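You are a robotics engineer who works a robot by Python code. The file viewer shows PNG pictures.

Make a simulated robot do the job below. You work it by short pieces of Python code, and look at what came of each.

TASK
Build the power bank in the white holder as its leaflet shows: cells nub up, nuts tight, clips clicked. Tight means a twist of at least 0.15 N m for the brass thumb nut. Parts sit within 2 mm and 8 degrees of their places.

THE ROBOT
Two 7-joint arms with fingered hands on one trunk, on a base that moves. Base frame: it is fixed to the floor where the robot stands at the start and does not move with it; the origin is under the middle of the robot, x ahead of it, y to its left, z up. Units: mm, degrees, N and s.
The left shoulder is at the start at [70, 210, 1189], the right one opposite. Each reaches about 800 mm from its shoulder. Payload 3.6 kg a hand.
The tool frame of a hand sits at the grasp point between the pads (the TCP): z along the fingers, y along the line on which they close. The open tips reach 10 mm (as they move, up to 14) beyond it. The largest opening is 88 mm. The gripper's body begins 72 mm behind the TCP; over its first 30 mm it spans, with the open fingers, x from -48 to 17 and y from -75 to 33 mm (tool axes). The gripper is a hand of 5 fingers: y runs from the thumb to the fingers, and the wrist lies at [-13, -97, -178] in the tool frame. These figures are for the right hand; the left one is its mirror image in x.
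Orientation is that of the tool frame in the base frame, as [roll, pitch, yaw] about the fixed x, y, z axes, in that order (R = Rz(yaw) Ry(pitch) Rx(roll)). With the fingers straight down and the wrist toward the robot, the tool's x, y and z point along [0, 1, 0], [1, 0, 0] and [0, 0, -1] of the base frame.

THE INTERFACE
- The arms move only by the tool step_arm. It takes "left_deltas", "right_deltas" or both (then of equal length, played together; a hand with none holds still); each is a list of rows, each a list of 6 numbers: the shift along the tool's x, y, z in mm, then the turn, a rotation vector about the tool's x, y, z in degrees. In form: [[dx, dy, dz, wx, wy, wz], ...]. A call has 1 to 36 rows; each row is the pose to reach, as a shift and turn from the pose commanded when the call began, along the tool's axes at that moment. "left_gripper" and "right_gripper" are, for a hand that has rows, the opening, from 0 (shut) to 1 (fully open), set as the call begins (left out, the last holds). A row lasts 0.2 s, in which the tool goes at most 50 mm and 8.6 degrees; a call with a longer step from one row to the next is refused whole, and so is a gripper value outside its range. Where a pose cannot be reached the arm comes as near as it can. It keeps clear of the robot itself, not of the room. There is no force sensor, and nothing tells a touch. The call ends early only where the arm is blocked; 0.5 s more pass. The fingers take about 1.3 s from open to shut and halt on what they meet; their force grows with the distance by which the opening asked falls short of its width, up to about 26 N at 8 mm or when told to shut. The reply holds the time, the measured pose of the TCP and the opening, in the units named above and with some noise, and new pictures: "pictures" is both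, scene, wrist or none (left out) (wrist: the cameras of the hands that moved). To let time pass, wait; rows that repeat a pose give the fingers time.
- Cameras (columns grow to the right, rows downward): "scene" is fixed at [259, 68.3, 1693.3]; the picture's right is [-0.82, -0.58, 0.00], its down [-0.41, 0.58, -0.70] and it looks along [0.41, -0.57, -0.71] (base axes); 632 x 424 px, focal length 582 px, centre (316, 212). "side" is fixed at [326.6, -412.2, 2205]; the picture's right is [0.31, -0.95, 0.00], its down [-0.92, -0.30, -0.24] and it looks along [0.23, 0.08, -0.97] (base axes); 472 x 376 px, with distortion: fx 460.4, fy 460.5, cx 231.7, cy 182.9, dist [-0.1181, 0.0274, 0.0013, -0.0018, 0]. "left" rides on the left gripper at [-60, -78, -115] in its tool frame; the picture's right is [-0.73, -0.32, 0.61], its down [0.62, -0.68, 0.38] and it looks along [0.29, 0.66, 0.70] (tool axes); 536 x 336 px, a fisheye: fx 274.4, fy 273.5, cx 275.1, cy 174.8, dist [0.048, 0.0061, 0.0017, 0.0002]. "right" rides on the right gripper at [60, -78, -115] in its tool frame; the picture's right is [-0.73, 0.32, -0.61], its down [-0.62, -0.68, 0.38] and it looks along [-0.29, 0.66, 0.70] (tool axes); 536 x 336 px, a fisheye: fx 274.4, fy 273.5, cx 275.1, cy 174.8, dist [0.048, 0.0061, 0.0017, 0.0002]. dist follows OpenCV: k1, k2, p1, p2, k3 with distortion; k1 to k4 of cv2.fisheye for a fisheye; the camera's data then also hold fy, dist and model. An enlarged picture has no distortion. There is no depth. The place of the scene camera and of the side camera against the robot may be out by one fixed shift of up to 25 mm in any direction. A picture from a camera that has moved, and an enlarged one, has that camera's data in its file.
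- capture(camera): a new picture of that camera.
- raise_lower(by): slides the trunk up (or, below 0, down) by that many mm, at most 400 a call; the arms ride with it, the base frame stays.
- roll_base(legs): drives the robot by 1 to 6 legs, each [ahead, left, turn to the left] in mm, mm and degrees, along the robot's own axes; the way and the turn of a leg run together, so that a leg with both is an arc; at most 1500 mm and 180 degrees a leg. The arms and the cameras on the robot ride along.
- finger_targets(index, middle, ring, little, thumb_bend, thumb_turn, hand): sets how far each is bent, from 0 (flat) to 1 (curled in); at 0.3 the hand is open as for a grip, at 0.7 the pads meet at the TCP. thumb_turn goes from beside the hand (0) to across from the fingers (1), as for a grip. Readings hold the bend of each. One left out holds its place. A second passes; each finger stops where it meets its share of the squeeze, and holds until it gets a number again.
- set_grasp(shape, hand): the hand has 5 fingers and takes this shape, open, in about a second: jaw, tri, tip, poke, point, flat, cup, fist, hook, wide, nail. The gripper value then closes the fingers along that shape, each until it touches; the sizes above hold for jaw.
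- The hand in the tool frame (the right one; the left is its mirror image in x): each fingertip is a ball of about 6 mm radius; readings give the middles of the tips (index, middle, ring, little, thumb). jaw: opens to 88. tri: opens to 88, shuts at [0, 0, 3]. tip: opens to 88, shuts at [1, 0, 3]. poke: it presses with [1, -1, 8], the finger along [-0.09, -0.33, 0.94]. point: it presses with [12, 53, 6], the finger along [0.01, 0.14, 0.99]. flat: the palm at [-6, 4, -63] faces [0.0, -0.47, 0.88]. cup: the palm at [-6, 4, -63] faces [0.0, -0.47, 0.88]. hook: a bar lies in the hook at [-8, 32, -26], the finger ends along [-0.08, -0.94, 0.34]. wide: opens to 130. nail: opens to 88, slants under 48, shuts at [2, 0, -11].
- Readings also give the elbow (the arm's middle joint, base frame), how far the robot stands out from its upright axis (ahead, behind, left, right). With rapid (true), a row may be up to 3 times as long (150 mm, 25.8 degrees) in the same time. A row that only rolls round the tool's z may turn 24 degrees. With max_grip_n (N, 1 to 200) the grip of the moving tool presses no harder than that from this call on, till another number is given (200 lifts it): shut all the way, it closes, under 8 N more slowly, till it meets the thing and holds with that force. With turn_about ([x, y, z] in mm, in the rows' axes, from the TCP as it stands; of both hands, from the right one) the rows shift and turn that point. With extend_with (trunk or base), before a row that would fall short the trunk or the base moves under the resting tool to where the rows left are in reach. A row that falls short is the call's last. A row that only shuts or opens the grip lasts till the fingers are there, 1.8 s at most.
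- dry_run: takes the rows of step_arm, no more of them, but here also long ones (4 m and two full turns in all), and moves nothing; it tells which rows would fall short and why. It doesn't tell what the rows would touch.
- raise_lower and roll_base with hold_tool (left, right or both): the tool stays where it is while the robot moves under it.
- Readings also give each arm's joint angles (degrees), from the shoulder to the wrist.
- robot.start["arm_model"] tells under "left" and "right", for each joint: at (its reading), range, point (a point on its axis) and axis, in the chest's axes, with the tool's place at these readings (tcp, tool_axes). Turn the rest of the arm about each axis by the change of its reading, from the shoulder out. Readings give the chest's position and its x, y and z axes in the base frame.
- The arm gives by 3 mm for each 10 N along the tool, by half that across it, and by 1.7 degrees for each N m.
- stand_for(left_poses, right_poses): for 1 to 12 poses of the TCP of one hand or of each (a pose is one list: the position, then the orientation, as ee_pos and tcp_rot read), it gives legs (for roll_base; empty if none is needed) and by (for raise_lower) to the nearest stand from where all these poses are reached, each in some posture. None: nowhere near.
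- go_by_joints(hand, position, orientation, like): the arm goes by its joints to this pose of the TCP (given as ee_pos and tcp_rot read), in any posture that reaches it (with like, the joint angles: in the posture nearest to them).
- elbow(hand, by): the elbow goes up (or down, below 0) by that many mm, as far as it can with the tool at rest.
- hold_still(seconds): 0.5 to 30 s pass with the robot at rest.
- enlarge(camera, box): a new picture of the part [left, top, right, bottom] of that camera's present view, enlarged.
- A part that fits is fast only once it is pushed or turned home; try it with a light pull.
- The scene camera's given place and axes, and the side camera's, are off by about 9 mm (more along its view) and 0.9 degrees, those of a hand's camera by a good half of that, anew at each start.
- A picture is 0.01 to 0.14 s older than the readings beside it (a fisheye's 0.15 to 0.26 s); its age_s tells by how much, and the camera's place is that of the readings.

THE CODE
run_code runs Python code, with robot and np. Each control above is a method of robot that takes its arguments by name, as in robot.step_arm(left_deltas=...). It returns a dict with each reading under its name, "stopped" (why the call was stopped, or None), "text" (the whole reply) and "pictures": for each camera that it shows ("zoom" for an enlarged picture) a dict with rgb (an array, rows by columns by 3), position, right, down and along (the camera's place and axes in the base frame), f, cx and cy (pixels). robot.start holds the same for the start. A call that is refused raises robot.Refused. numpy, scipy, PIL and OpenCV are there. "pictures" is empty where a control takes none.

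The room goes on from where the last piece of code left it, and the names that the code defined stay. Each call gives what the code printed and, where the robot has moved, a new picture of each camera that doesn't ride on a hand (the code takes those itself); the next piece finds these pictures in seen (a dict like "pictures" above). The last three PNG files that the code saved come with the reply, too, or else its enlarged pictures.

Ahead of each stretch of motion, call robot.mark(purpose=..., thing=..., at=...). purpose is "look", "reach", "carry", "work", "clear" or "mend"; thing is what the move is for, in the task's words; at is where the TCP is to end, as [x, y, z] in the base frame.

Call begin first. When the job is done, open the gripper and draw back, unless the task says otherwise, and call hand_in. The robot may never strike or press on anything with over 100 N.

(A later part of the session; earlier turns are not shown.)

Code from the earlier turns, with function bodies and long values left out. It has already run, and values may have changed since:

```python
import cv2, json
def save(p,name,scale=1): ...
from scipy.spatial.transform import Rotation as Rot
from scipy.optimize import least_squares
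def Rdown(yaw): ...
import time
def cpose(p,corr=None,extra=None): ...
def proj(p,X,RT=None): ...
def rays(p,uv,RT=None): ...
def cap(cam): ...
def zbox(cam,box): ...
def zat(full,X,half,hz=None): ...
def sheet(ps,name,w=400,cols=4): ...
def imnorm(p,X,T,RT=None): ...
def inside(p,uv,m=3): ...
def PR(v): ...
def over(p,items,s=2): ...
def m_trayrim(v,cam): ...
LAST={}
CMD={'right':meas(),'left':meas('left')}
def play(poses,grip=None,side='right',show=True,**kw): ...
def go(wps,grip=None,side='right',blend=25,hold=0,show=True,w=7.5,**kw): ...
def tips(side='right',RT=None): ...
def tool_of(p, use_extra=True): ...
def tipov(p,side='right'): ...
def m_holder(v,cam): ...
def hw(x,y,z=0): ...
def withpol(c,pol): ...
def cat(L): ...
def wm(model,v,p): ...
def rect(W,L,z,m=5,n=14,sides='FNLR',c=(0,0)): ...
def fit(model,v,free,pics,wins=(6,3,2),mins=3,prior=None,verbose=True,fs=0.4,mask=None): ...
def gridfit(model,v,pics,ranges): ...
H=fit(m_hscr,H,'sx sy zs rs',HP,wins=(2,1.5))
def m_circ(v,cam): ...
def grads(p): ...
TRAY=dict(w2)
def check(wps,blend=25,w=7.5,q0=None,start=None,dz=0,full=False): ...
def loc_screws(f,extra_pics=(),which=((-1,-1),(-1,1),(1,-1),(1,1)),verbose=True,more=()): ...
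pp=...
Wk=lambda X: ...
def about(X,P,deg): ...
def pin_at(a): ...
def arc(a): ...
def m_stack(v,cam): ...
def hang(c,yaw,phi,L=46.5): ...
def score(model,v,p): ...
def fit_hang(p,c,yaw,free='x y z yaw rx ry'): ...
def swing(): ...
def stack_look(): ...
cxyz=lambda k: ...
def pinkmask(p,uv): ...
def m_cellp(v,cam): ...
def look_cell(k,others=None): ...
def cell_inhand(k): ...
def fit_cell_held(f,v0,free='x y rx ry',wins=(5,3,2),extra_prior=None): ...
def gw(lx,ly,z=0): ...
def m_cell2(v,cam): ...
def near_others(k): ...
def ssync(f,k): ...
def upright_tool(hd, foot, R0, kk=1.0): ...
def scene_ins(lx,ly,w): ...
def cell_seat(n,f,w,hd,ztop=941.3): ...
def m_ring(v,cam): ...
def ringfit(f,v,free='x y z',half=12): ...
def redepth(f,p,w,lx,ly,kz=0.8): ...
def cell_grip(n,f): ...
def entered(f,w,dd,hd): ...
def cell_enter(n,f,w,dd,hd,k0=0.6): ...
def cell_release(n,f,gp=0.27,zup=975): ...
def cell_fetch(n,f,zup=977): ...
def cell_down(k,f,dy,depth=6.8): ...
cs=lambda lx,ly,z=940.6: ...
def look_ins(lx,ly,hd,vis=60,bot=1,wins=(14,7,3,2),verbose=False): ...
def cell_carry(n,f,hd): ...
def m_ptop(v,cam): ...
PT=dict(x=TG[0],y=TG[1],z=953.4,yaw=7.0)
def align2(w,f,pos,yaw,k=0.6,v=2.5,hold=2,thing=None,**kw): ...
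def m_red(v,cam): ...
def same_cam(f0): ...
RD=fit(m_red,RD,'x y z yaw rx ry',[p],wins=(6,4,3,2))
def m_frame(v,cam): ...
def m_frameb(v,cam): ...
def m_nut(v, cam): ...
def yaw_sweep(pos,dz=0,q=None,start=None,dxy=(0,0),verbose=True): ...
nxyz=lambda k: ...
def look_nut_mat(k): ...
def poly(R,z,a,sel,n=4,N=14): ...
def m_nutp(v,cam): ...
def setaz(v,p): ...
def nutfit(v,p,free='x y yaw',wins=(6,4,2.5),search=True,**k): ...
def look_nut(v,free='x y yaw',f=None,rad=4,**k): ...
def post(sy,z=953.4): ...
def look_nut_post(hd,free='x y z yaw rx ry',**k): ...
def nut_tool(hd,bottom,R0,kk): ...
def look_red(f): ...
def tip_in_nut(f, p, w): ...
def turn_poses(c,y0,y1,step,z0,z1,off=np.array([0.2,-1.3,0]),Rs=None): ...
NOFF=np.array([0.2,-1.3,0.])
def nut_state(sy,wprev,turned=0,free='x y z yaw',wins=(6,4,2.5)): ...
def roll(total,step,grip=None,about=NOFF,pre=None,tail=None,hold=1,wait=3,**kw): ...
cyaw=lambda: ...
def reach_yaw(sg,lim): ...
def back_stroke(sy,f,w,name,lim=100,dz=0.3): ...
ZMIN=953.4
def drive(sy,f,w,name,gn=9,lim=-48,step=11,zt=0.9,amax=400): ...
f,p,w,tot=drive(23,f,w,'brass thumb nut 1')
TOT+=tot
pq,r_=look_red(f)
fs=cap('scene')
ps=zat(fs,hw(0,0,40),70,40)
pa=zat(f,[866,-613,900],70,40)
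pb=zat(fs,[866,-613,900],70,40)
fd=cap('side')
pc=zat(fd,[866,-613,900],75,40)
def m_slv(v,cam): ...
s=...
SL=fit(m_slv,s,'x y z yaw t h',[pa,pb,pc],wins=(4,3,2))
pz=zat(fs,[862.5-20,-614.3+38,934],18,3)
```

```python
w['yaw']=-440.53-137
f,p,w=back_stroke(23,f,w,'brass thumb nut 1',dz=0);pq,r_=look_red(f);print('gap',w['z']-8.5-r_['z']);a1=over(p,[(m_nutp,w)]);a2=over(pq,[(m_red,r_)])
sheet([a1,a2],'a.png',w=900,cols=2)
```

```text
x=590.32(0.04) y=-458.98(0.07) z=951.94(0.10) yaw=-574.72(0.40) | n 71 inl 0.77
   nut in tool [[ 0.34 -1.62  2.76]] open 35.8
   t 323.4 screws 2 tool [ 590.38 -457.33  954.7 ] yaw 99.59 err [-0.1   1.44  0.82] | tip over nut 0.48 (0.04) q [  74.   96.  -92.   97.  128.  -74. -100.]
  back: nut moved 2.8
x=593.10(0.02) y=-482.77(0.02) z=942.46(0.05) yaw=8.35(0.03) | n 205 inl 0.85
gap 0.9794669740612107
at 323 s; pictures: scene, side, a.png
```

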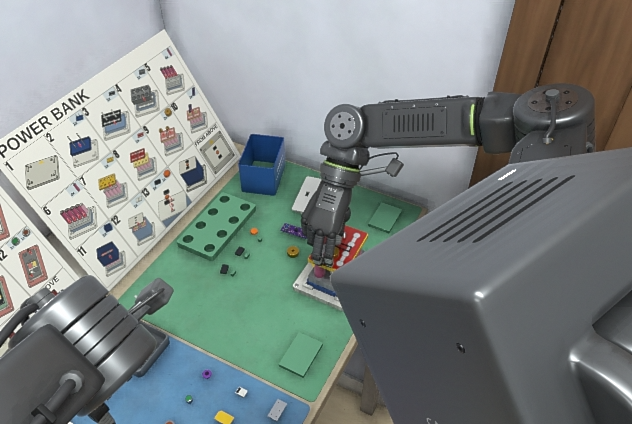

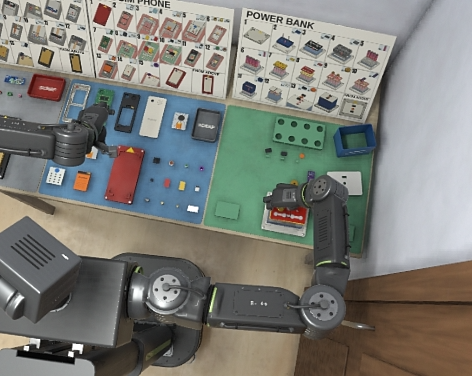

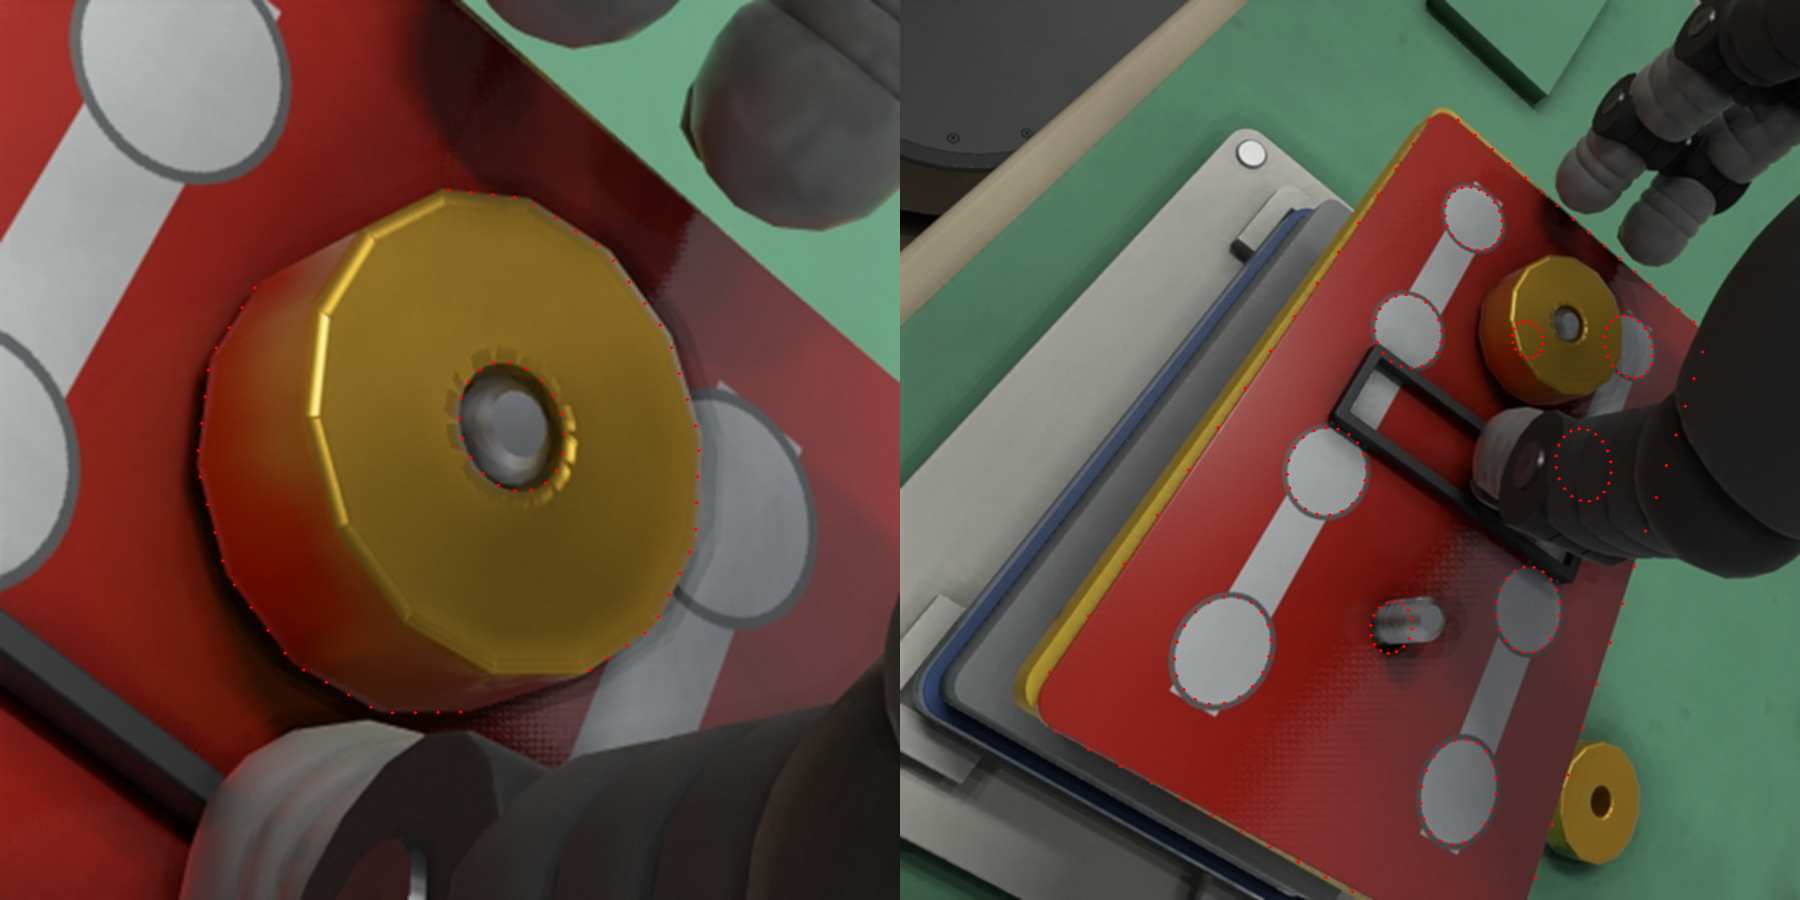

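```python
def drive(sy,f,w,name,gn=9,lim=-48,step=11,zt=0.9,amax=400):
    Rt,tt=tool_of(f);c=np.array([w['x'],w['y'],w['z']]);d=(c-Rt@(NOFF+[0,0,zt]))-tt;d[:2]*=0.6;d[2]=max(d[2]*0.8,ZMIN-tt[2]);y1=reach_yaw(-1,lim);tot=min(amax,cyaw()-y1)
    R0,t0=CMD['right'];robot.mark(purpose='work',thing=name,at=list(map(float,t0+d)))
    roll(tot,step,grip=0.0,pre=d,wait=4,max_grip_n=gn,hold=2);f,p,w2=nut_state(sy,w,tot);print('  drive %.0f'%tot,LAST['right_fingertips'][:2],LAST['right_fingertips'][4]);w2['yaw']=w['yaw']-tot+4;return f,p,w2,tot
ZMIN=953.6
f,p,w,tot=drive(23,f,w,'brass thumb nut 1');TOT+=tot;a1=over(p,[(m_nutp,w)]);pq,r_=look_red(f)
save(a1,'a.png')
```

```text
x=590.43(0.02) y=-460.19(0.09) z=951.00(0.13) yaw=-732.35(0.50) | n 53 inl 0.77
   nut in tool [[ 1.1  -0.01  0.82]] open 7.2
   t 327.7 screws 2 tool [ 589.68 -461.01  951.81] yaw -43.16 err [-1.57  0.33 -0.97] | tip over nut 0.83 (0.02) q [ 71. 103. -95. 137.  36. -76. 104.]
  drive 144 [[8.8, 8.5, 3.7], [-7.1, 6.4, 2.9]] [-4.3, -9.9, 1.2]
x=593.05(0.04) y=-482.90(0.06) z=941.88(0.09) yaw=6.47(0.06) | n 109 inl 0.84
at 328 s; pictures: scene, side, a.png
```

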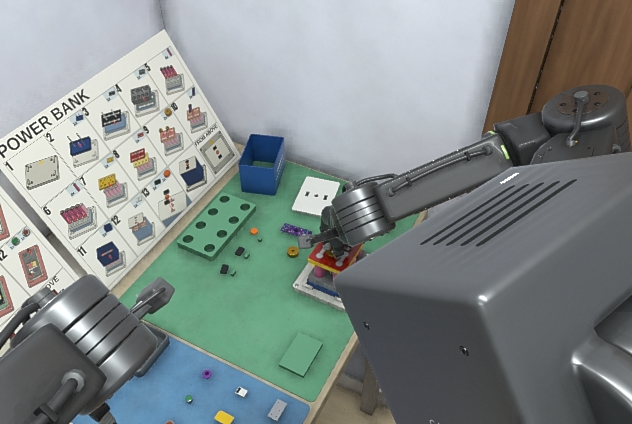

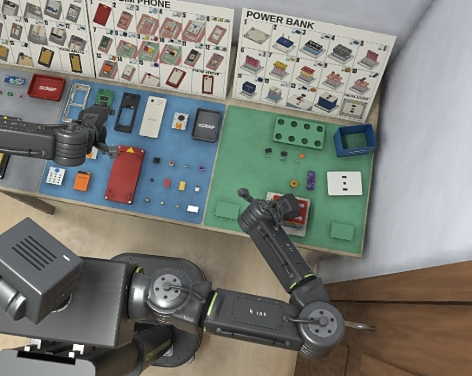

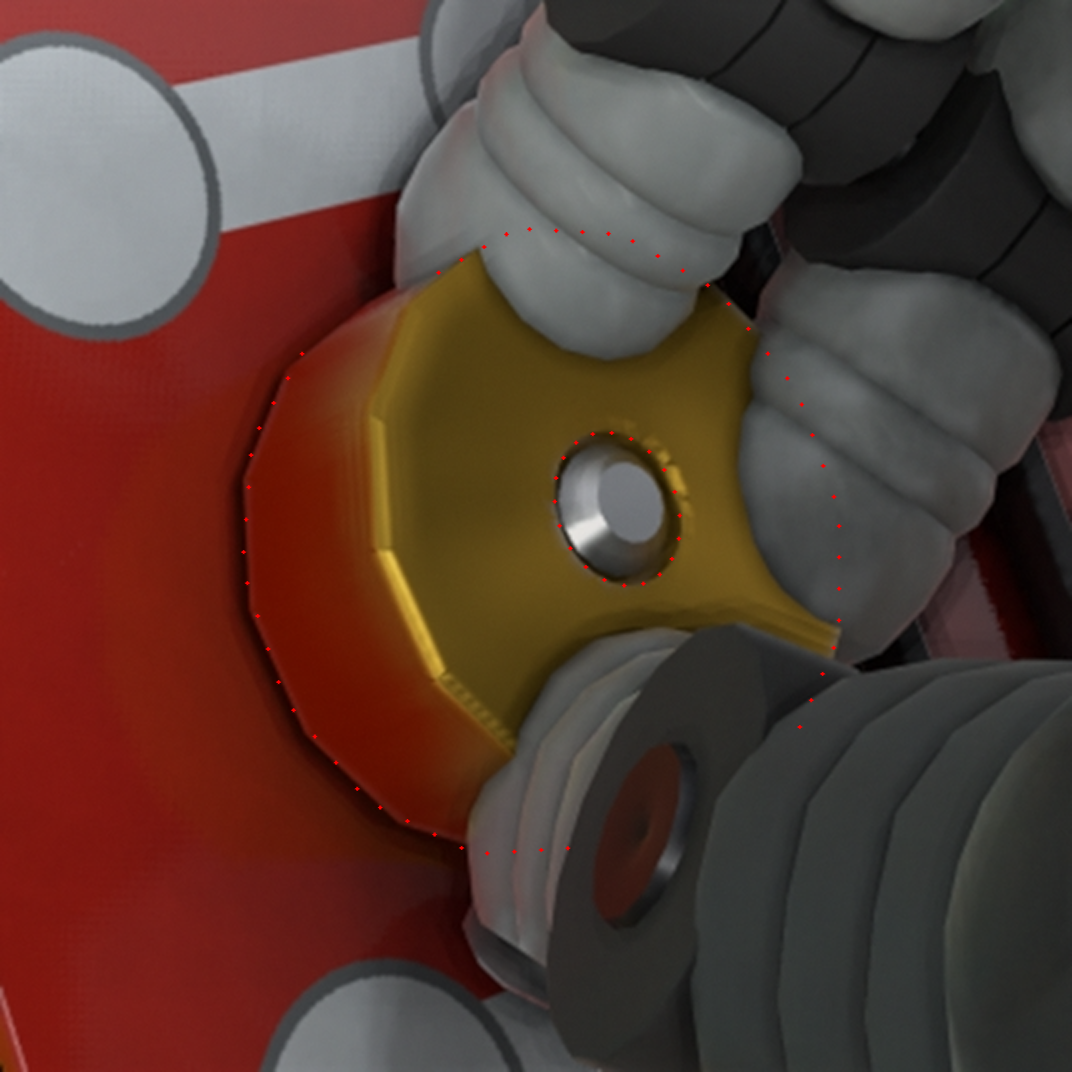

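```python
def marks(f,pts,half=16):
    out=[]
    for X in pts:
        X=np.array(X,float);uv=proj(f,X)
        if not inside(f,uv,12)[0]: continue
        u,v=uv[0];bx=[max(0,u-22),max(0,v-22),min(536,u+22),min(336,v+22)]
        out.append((X,bx))
    return out
def snap(ms):
    return [zbox('right',bx) for X,bx in ms]
def cam_delta(f,ms,A,B,show=True):
    R0,t0=cpose(f);obs=[]
    for (X,bx),a,b in zip(ms,A,B):
        a=dict(a,extra=f['extra']);uv=proj(a,X)[0];g=lambda q:cv2.GaussianBlur(cv2.cvtColor(q['rgb'],cv2.COLOR_RGB2GRAY).astype(np.float32),(0,0),1.5)
        ga,gb=g(a),g(b);r=110;x0,y0=int(np.clip(uv[0]-r,45,ga.shape[1]-2*r-45)),int(np.clip(uv[1]-r,45,ga.shape[0]-2*r-45))
        T=ga[y0:y0+2*r,x0:x0+2*r];M=cv2.matchTemplate(gb,T,cv2.TM_CCOEFF_NORMED);j,i=np.unravel_index(M.argmax(),M.shape)
        W=np.array([[1,0,i],[0,1,j]],np.float32)
        try: cc,W=cv2.findTransformECC(T,gb,W,cv2.MOTION_TRANSLATION,(3,60,1e-6),None,1)
        except Exception: continue
        if cc>0.93: obs.append((a,X,uv+W[:,2]-[x0,y0]))
    Rt,tt=tool_of(f)
    def res(e):
        dR=Rot.from_rotvec(np.radians(e[:3])).as_matrix();o=[]
        for a,X,uv in obs:
            Ra,ta=cpose(a);o.append((proj(a,X,(dR@Ra,tt+e[3:]+dR@(ta-tt)))[0]-uv)/0.3)
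        return np.r_[np.concatenate(o),e[:3]/1.0,e[3:]/2.0]
    s=least_squares(res,np.zeros(6));sd=np.sqrt(np.diag(np.linalg.inv(s.jac.T@s.jac)))
    if show: print('marks',len(obs),'turn deg',s.x[:3].round(3),'+-',sd[2].round(3),'shift',s.x[3:].round(2),'rms',np.sqrt(np.mean(s.fun[:-6]**2)).round(2),'=> twist %.3f N m'%(-s.x[2]/1.7))
    return s.x
MK=[hw(50,58,0.2),hw(-50,58,0.2),hw(-50,-58,0.2),hw(50,-58,0.2),[768,-377,868],[773,-425,868],[783,-479,868],nxyz('n2'),[717,-526,870],[808.8,-594,933],[814,-394.4,874],[876.5,-507.8,874],[580,-365,868]]
ms=marks(f,MK);A=snap(ms);A2=snap(ms);sheet(A,'a.png',w=260,cols=6);cam_delta(f,ms,A,A2);print(LAST['right_tcp_rot'])
```

```text
marks 12 turn deg [ 0.  0. -0.] +- 0.005 shift [-0.01  0.01  0.02] rms 0.18 => twist 0.001 N m
[-179.9, -0.3, 46.3]
at 328 s; pictures: a.png
```

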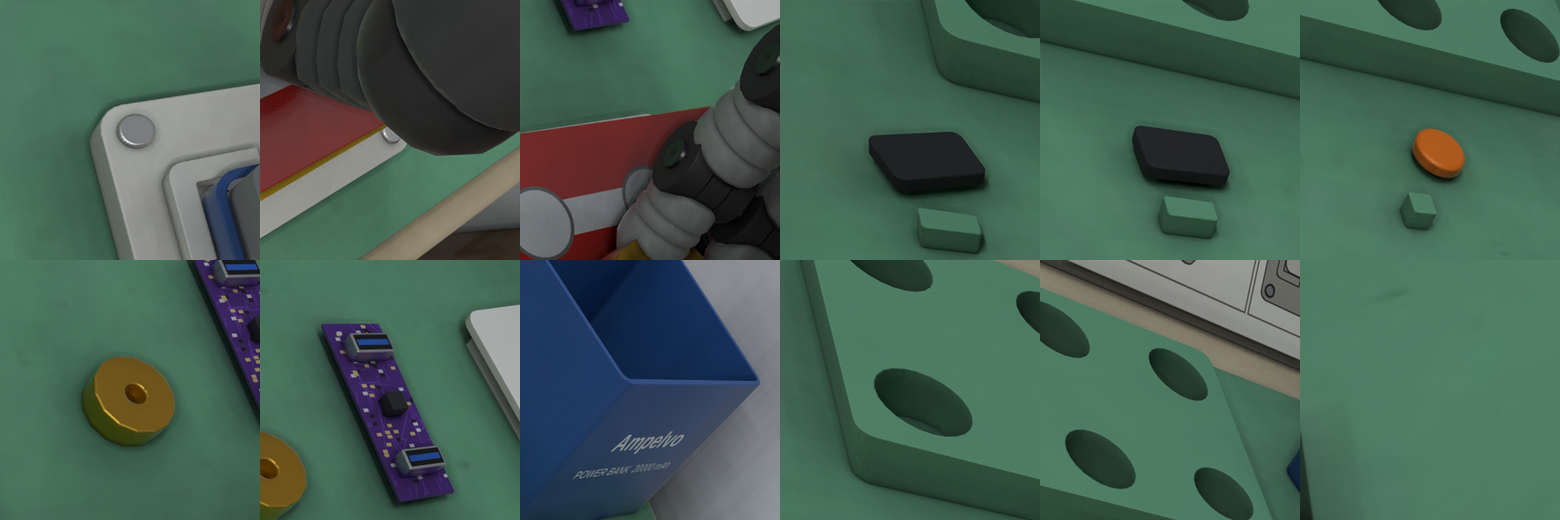

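```python
MK=[hw(50,58,0.2),[768,-377,868],[773,-425,868],[783,-479,868],nxyz('n2'),[717,-526,870],[808.8,-594,933],[814,-394.4,874],[876.5,-507.8,874],hw(-41,53,4)]
ms=marks(f,MK);A=snap(ms);w_l=w
play([CMD['right']]*2,grip=0.40,show=False);time.sleep(0.3);B=snap(ms);cam_delta(f,ms,A,B);print(LAST['right_tcp_rot'])
f,p,w=nut_state(23,w);pq,r_=look_red(f);save(over(p,[(m_nutp,w)]),'a.png')
```

```text
marks 10 turn deg [-0.17 -0.02 -0.46] +- 0.007 shift [1.24 1.42 1.61] rms 1.52 => twist 0.272 N m
[-179.9, -0.2, 46.4]
x=590.16(0.02) y=-459.62(0.08) z=952.23(0.10) yaw=-698.29(0.43) | n 72 inl 0.72
   nut in tool [[-0.38 -0.62  1.08]] open 36.2
   t 329.5 screws 2 tool [ 590.87 -459.78  953.31] yaw -43.56 err [-0.39  1.55  0.53] | tip over nut -1.66 (0.19) q [ 71. 103. -95. 137.  37. -76. 104.]
x=593.21(0.04) y=-483.30(0.08) z=941.84(0.11) yaw=6.06(0.05) | n 104 inl 0.73
at 330 s; pictures: scene, side, a.png
```

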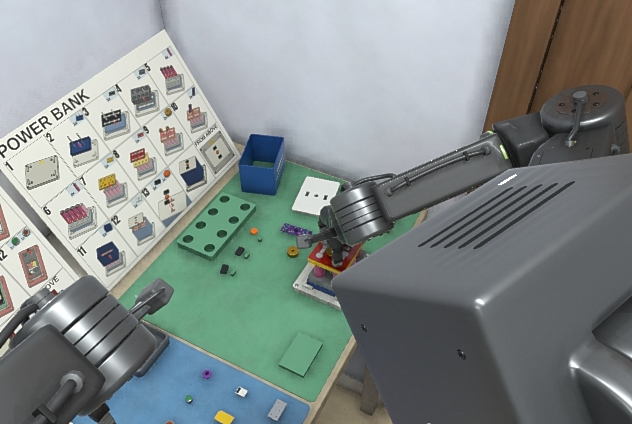

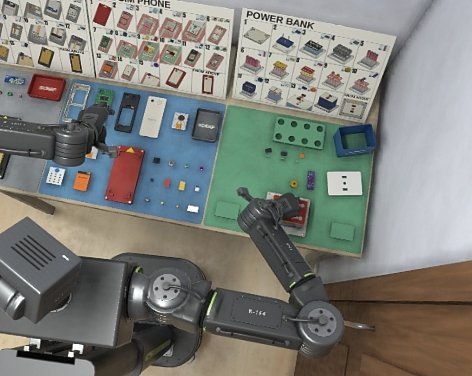

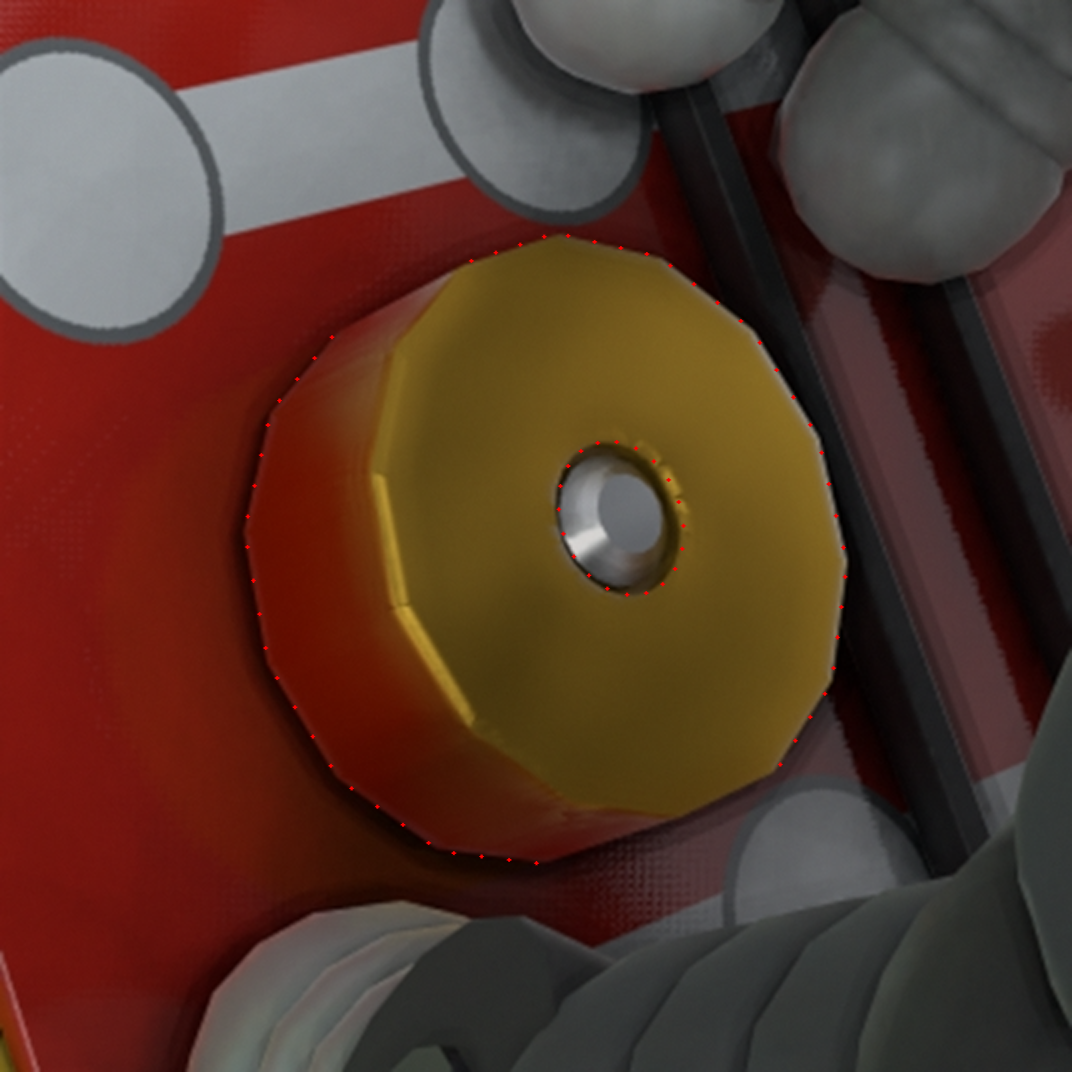

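```python
MKALL=[hw(50,58,0.2),hw(-50,58,0.2),hw(-50,-58,0.2),hw(50,-58,0.2),[768,-377,868],[773,-425,868],[783,-479,868],nxyz('n2'),[717,-526,870],[808.8,-594,933],[814,-394.4,874],[876.5,-507.8,874],[861.8,-388.6,874],hw(-41,53,4),hw(-41,-53,4),hw(41,53,4),[531,-366,868],[586,-359,868],[576,-287,868]]
HANDPOLY=np.array([[245,225],[250,170],[285,120],[335,95],[420,115],[536,150],[536,336],[400,336],[330,310],[235,290]],np.float32)
def marks(f,pts=None):
    out=[];o=cpose(f)[1];Rh,th=PR(H)
    for X in(MKALL if pts is None else pts):
        X=np.array(X,float);uv=proj(f,X)
        if not inside(f,uv,14)[0]: continue
        u,v=uv[0]
        if cv2.pointPolygonTest(HANDPOLY,(float(u),float(v)),True)>-14: continue
        L=(X+(o-X)*np.linspace(0.02,1,80)[:,None]-th)@Rh
        if np.any((np.abs(L[:,0])<36+L[:,2]*0.12)&(np.abs(L[:,1])<51+L[:,2]*0.12)&(L[:,2]<82)&(L[:,2]>8)): continue
        out.append((X,[max(0,u-22),max(0,v-22),min(536,u+22),min(336,v+22)]))
    return out
robot.mark(purpose='work',thing='brass thumb nut 1',at=list(map(float,CMD['right'][1])))
roll(cyaw()-26,18,tail=[0,0,-0.9],hold=2);w['yaw']=-698.29
f,p,w=nut_state(23,w);save(over(p,[(m_nutp,w)]),'a.png');ms=marks(f);A=snap(ms);sheet(A,'b.png',w=260,cols=6);pq,r_=look_red(f);print('gap',w['z']-8.5-r_['z'])
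```

```text
x=590.63(0.07) y=-459.60(0.02) z=952.07(0.08) yaw=-698.90(0.38) | n 72 inl 0.82
   nut in tool [[-0.33 -1.28  0.49]] open 36.3
   t 331.4 screws 2 tool [ 591.64 -458.74  952.55] yaw 25.98 err [-0.07  1.15  0.67] | tip over nut -2.14 (0.21) q [ 51. 114. -82. 123.  91. -21.  -6.]
x=593.58(0.05) y=-482.32(0.02) z=941.93(0.06) yaw=7.47(0.03) | n 148 inl 0.70
gap 1.630676994010173
at 331 s; pictures: scene, side, a.png, b.png
```

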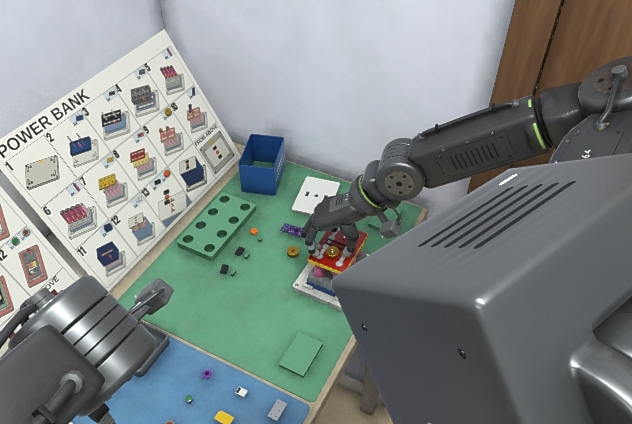

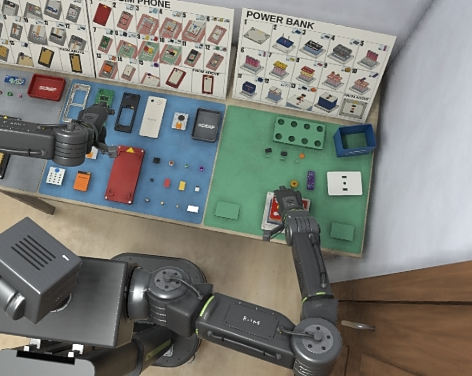

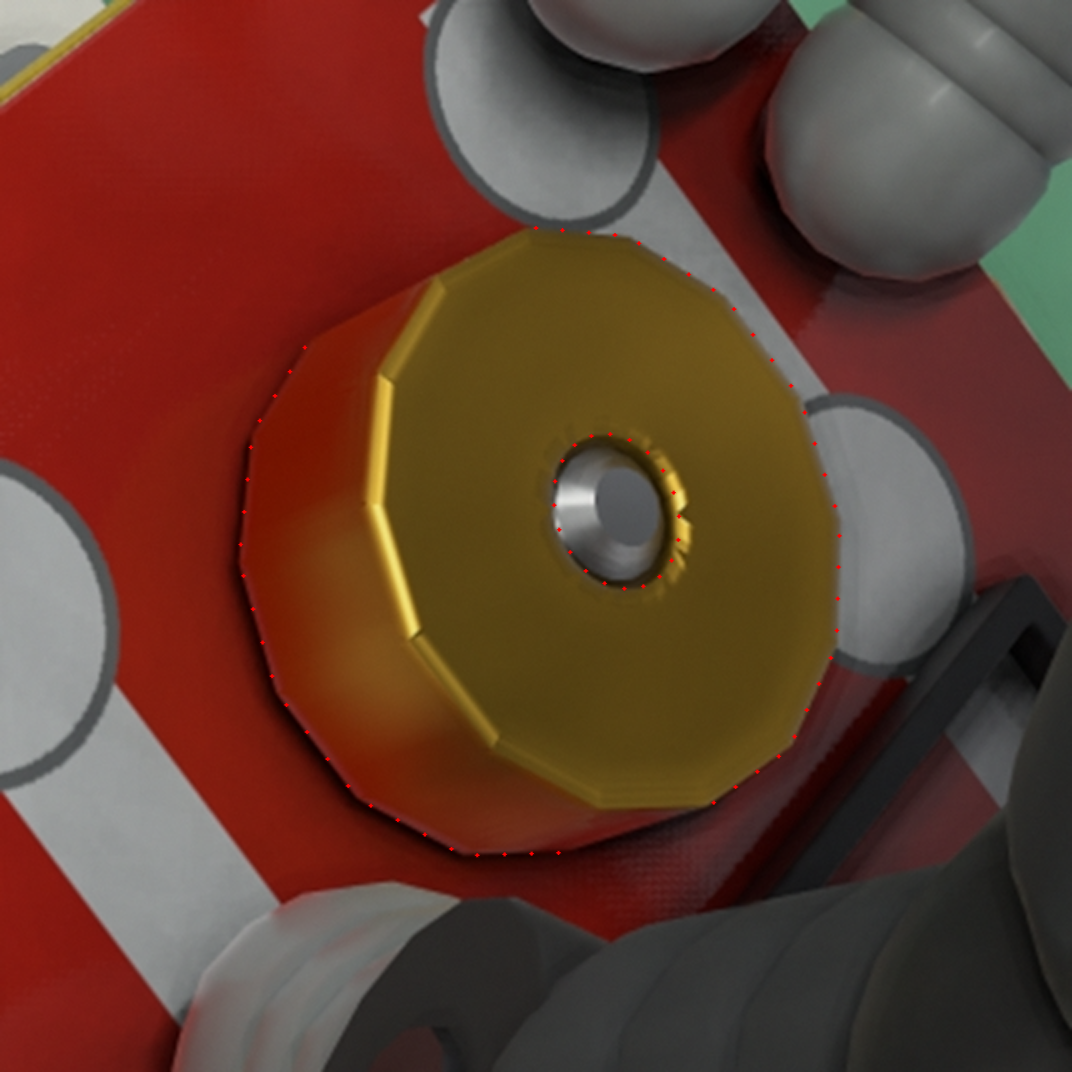

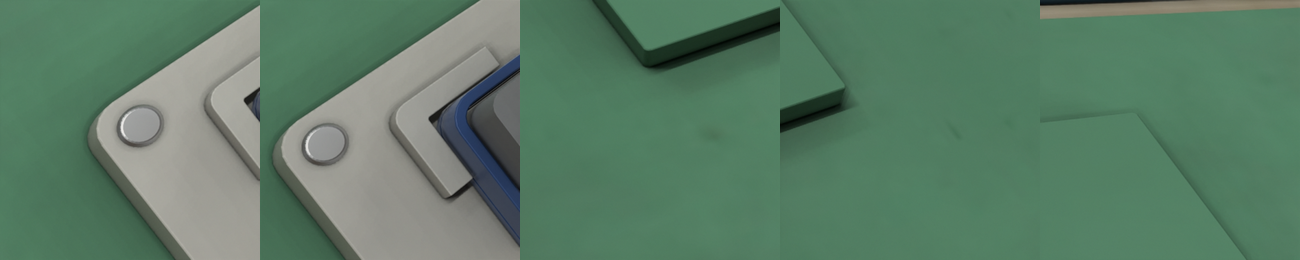

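```python
def tip_in_nut(f,p,w,lo=None):
    R,t=PR(w);best_=None;gy,gx=grads(p);lo=TIPH if lo is None else lo
    for dz in np.arange(lo-0.4,lo+2.0,0.05):
        v=dict(x=t[0],y=t[1],z=t[2]+dz,r=1.42,pol=0);X,T,Pl=wm(m_circ,v,p);uv,n=imnorm(p,X,T);q=np.rint(uv).astype(int)
        sc=np.sqrt(np.linalg.norm(gx[q[:,1],q[:,0]]*n[:,:1]+gy[q[:,1],q[:,0]]*n[:,1:],axis=1)).sum()
        if best_ is None or sc>best_[0]: best_=(sc,v)
    v=fit(m_circ,best_[1],'x y',[p],wins=(3,2),verbose=False);o,d=rays(p,proj(p,[v['x'],v['y'],v['z']]));d=d[0]
    s=((t-o)[:2]@d[:2])/(d[:2]@d[:2]);X=o+s*d;return X[2]-t[2],np.linalg.norm((X-t)[:2]),v
TIPH=0.5;tn=tip_in_nut(f,p,w);print(tn[:2]);save(over(p,[(m_circ,tn[2])]),'a.png')
# exposed height of the free post from the scene camera
fs=cap('scene');pp=zat(fs,post(-23,948),8,8);save(pp,'b.png',2)
print(LAST['right_fingertips'],LAST['right_elbow'])
```

```text
(np.float64(0.7653849317110826), np.float64(0.006495062629075607))
Traceback (most recent call last):
  File "code156", line 11, in <module>
    fs=cap('scene');pp=zat(fs,post(-23,948),8,8);save(pp,'b.png',2)
                                                 ~~~~^^^^^^^^^^^^^^
  File "code1", line 9, in save
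    im=Image.fromarray(p['rgb'] if isinstance(p,dict) else p)
AttributeError: 'NoneType' object has no attribute '__array_interface__'
at 331 s; pictures: a.png
```

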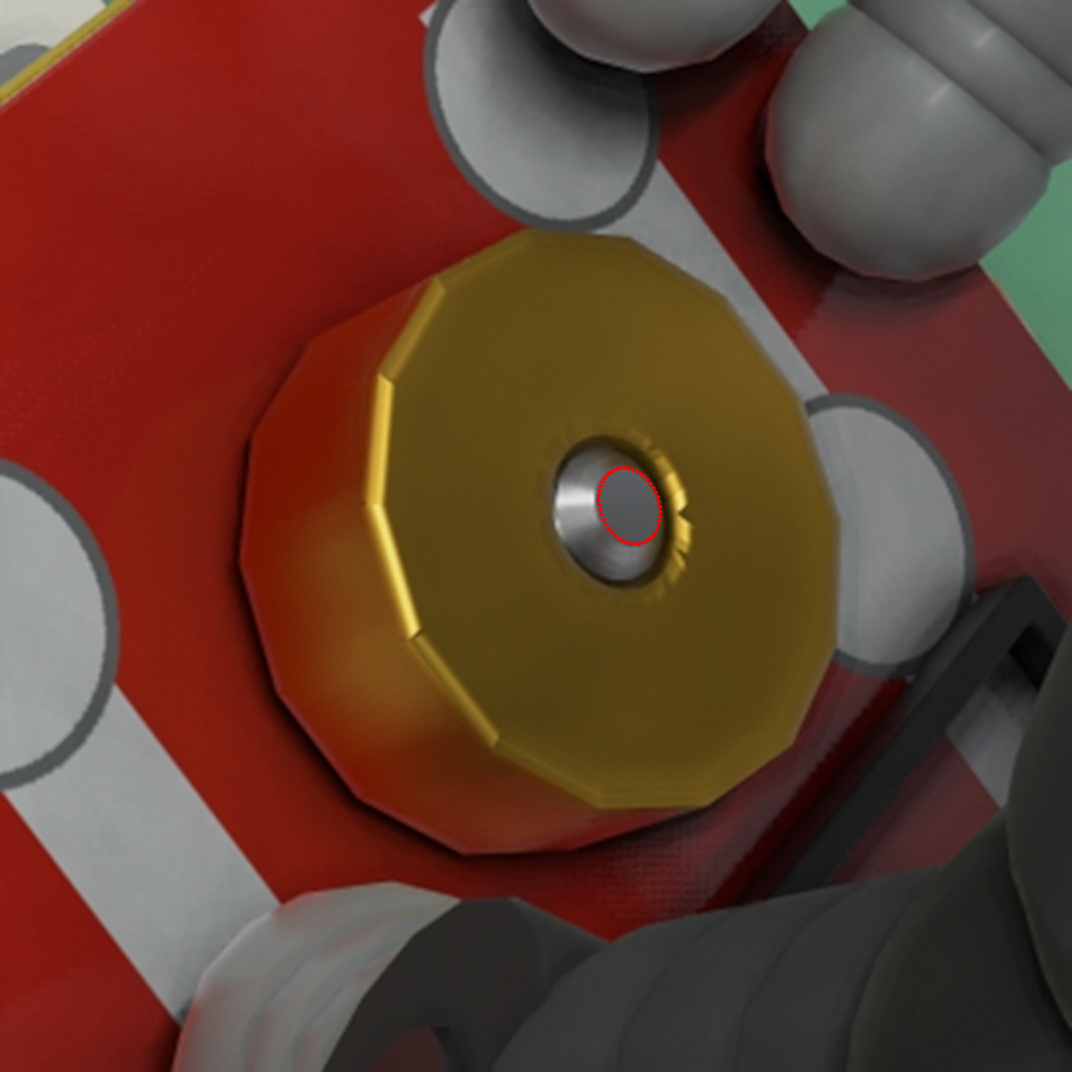

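```python
TIPH=0.77;THUMB=np.array([0.,-24.0,2.3]);print(LAST['right_fingertips'],LAST['right_elbow'])
def crank_poses(c,R,zt,az0,turns,r=8.6,n=12):
    N=int(np.ceil(turns*n))+1;wt=np.ones(N);wt[0]=wt[-1]=0.5;u=np.cumsum(wt)/wt.sum();out=[]
    for a in np.radians(az0-360*turns*u): out.append((R,np.r_[c[:2]+r*np.array([np.cos(a),np.sin(a)]),zt]-R@np.r_[THUMB[:2],0]))
    return out
ssync(f,0.6);R0,t0=CMD['right'];cN=np.array([w['x']-0.2,w['y']+0.1,952.3]);Rk=Rdown(10);az0=200
S=np.r_[cN[:2]+8.6*np.array([np.cos(np.radians(az0)),np.sin(np.radians(az0))]),0]-Rk@np.r_[THUMB[:2],0];zt=cN[2]+8.9-1.8
wps=[(t0+[0,0,12],None,6),(S+[0,0,zt+5],Rk,7),(S+[0,0,zt],Rk,2.5)]
Q=check(wps,blend=4)
robot.mark(purpose='work',thing='brass thumb nut 1',at=list(map(float,S+[0,0,zt])))
go(wps,blend=4,hold=2,show=False)
time.sleep(0.3);f=cap('right');obs=loc_screws(f,verbose=False);print(tool_of(f)[1],CMD['right'][1],LAST['right_fingertips'],tips(RT=tool_of(f))[4]-cN)
p=zat(f,cN-[0,0,3],20,6);p['extra']=f['extra'];save(over(p,[(m_nutp,setaz(w,p)),tipov(p)]),'a.png')
fs=cap('scene');ps=zat(fs,cN,28,10);save(over(ps,[(m_nutp,setaz(w,ps))]),'b.png')
```

```text
[[8.3, 22.8, 2.3], [-8.3, 24.1, 2.4], [-20.8, -6.0, -46.8], [-30.0, -7.2, -51.9], [0.3, -25.0, 2.7]] [269.3, -581.1, 1289.2]
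   arm err [-0.07  1.15  0.67]
rows 7 min|q6| 21 max step 21 margin 17 err 0.0 end q [ 54. 112. -82. 126.  61. -28.  37.] elbow [ 276. -584. 1279.]
[ 605.9  -457.3   960.15] [ 605.98 -458.27  959.4 ] [[8.3, 22.8, 2.3], [-6.5, 23.9, 2.4], [-20.8, -6.0, -46.8], [-30.0, -7.2, -51.9], [0.2, -24.3, 3.1]] [-8.47 -1.92  4.65]
at 333 s; pictures: scene, side, a.png, b.png
```

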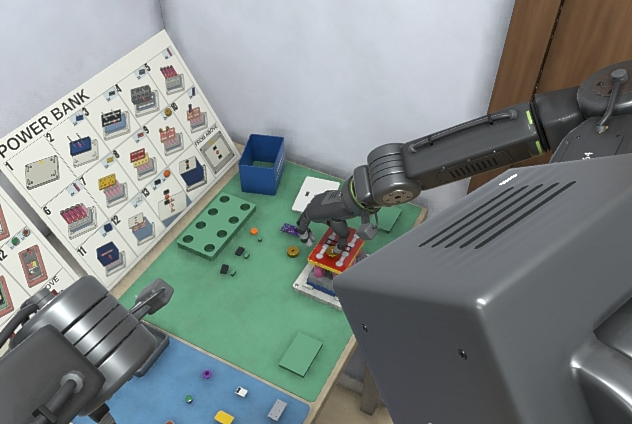

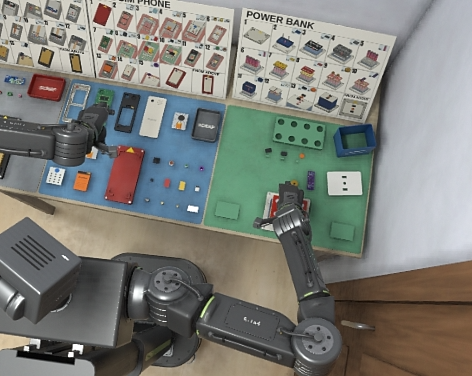

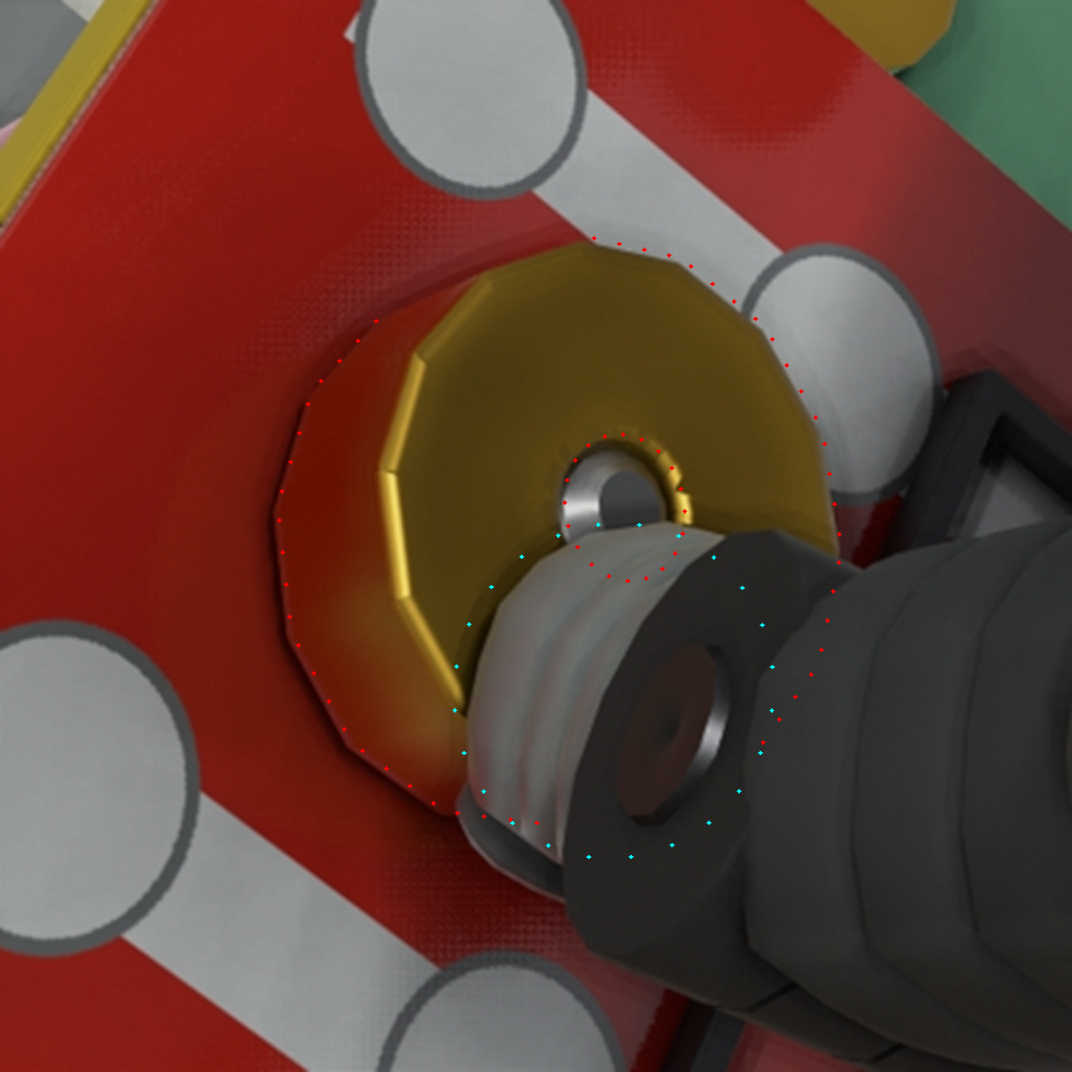

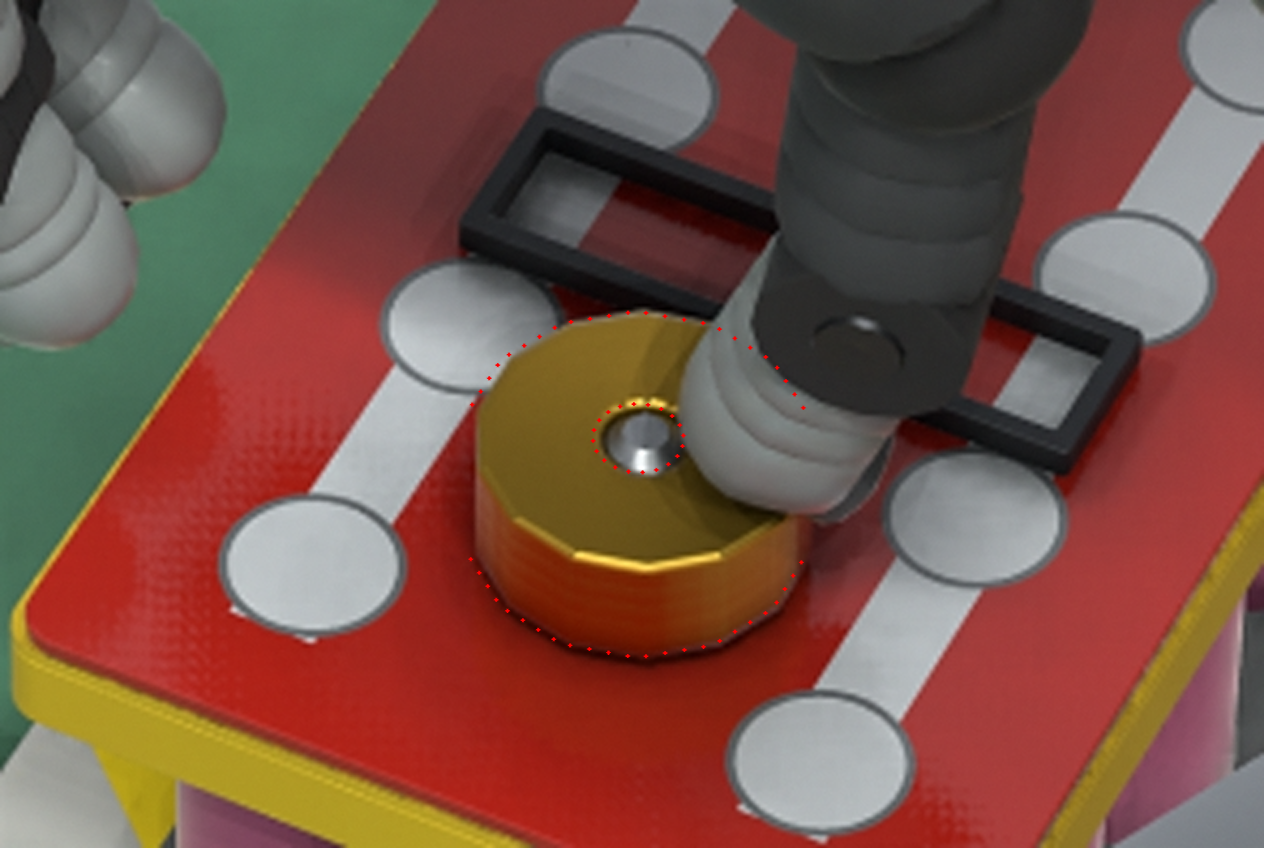

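```python
pa=p;pa_s=ps;cC=cN.copy()+[0.05,-0.5,0]
ps_=crank_poses(cC,Rk,zt-0.1,az0,1.0)
robot.mark(purpose='work',thing='brass thumb nut 1',at=list(map(float,ps_[-1][1])))
play(ps_+ps_[-1:]*2,show=False)
time.sleep(0.3);f=cap('right');obs=loc_screws(f,verbose=False);print(LAST['time'],tool_of(f)[1],CMD['right'][1],LAST['right_fingertips'],tips(RT=tool_of(f))[4]-cN)
f,p,w2=look_nut(w,'x y yaw',f=f,rad=2);tn=tip_in_nut(f,p,w2);print(tn[:2]);save(over(p,[(m_nutp,w2),(m_circ,tn[2])]),'a.png')
fs=cap('scene');ps=zat(fs,cN,28,10);save(over(ps,[(m_nutp,setaz(w2,ps))]),'b.png')
```

```text
337.0 [ 605.26 -457.86  960.02] [ 606.03 -458.77  959.3 ] [[8.3, 22.8, 2.3], [-6.5, 23.9, 2.4], [-20.8, -6.0, -46.8], [-30.0, -7.2, -51.9], [-0.7, -22.7, 3.2]] [-7.39 -3.07  4.55]
x=590.38(0.01) y=-459.63(0.01) yaw=-710.47(0.38) | n 53 inl 0.75
   nut in tool [[  0.89 -14.94   7.98]] open 33.6
(np.float64(0.5095281739946813), np.float64(0.14581173372172332))
at 337 s; pictures: scene, side, a.png, b.png
```

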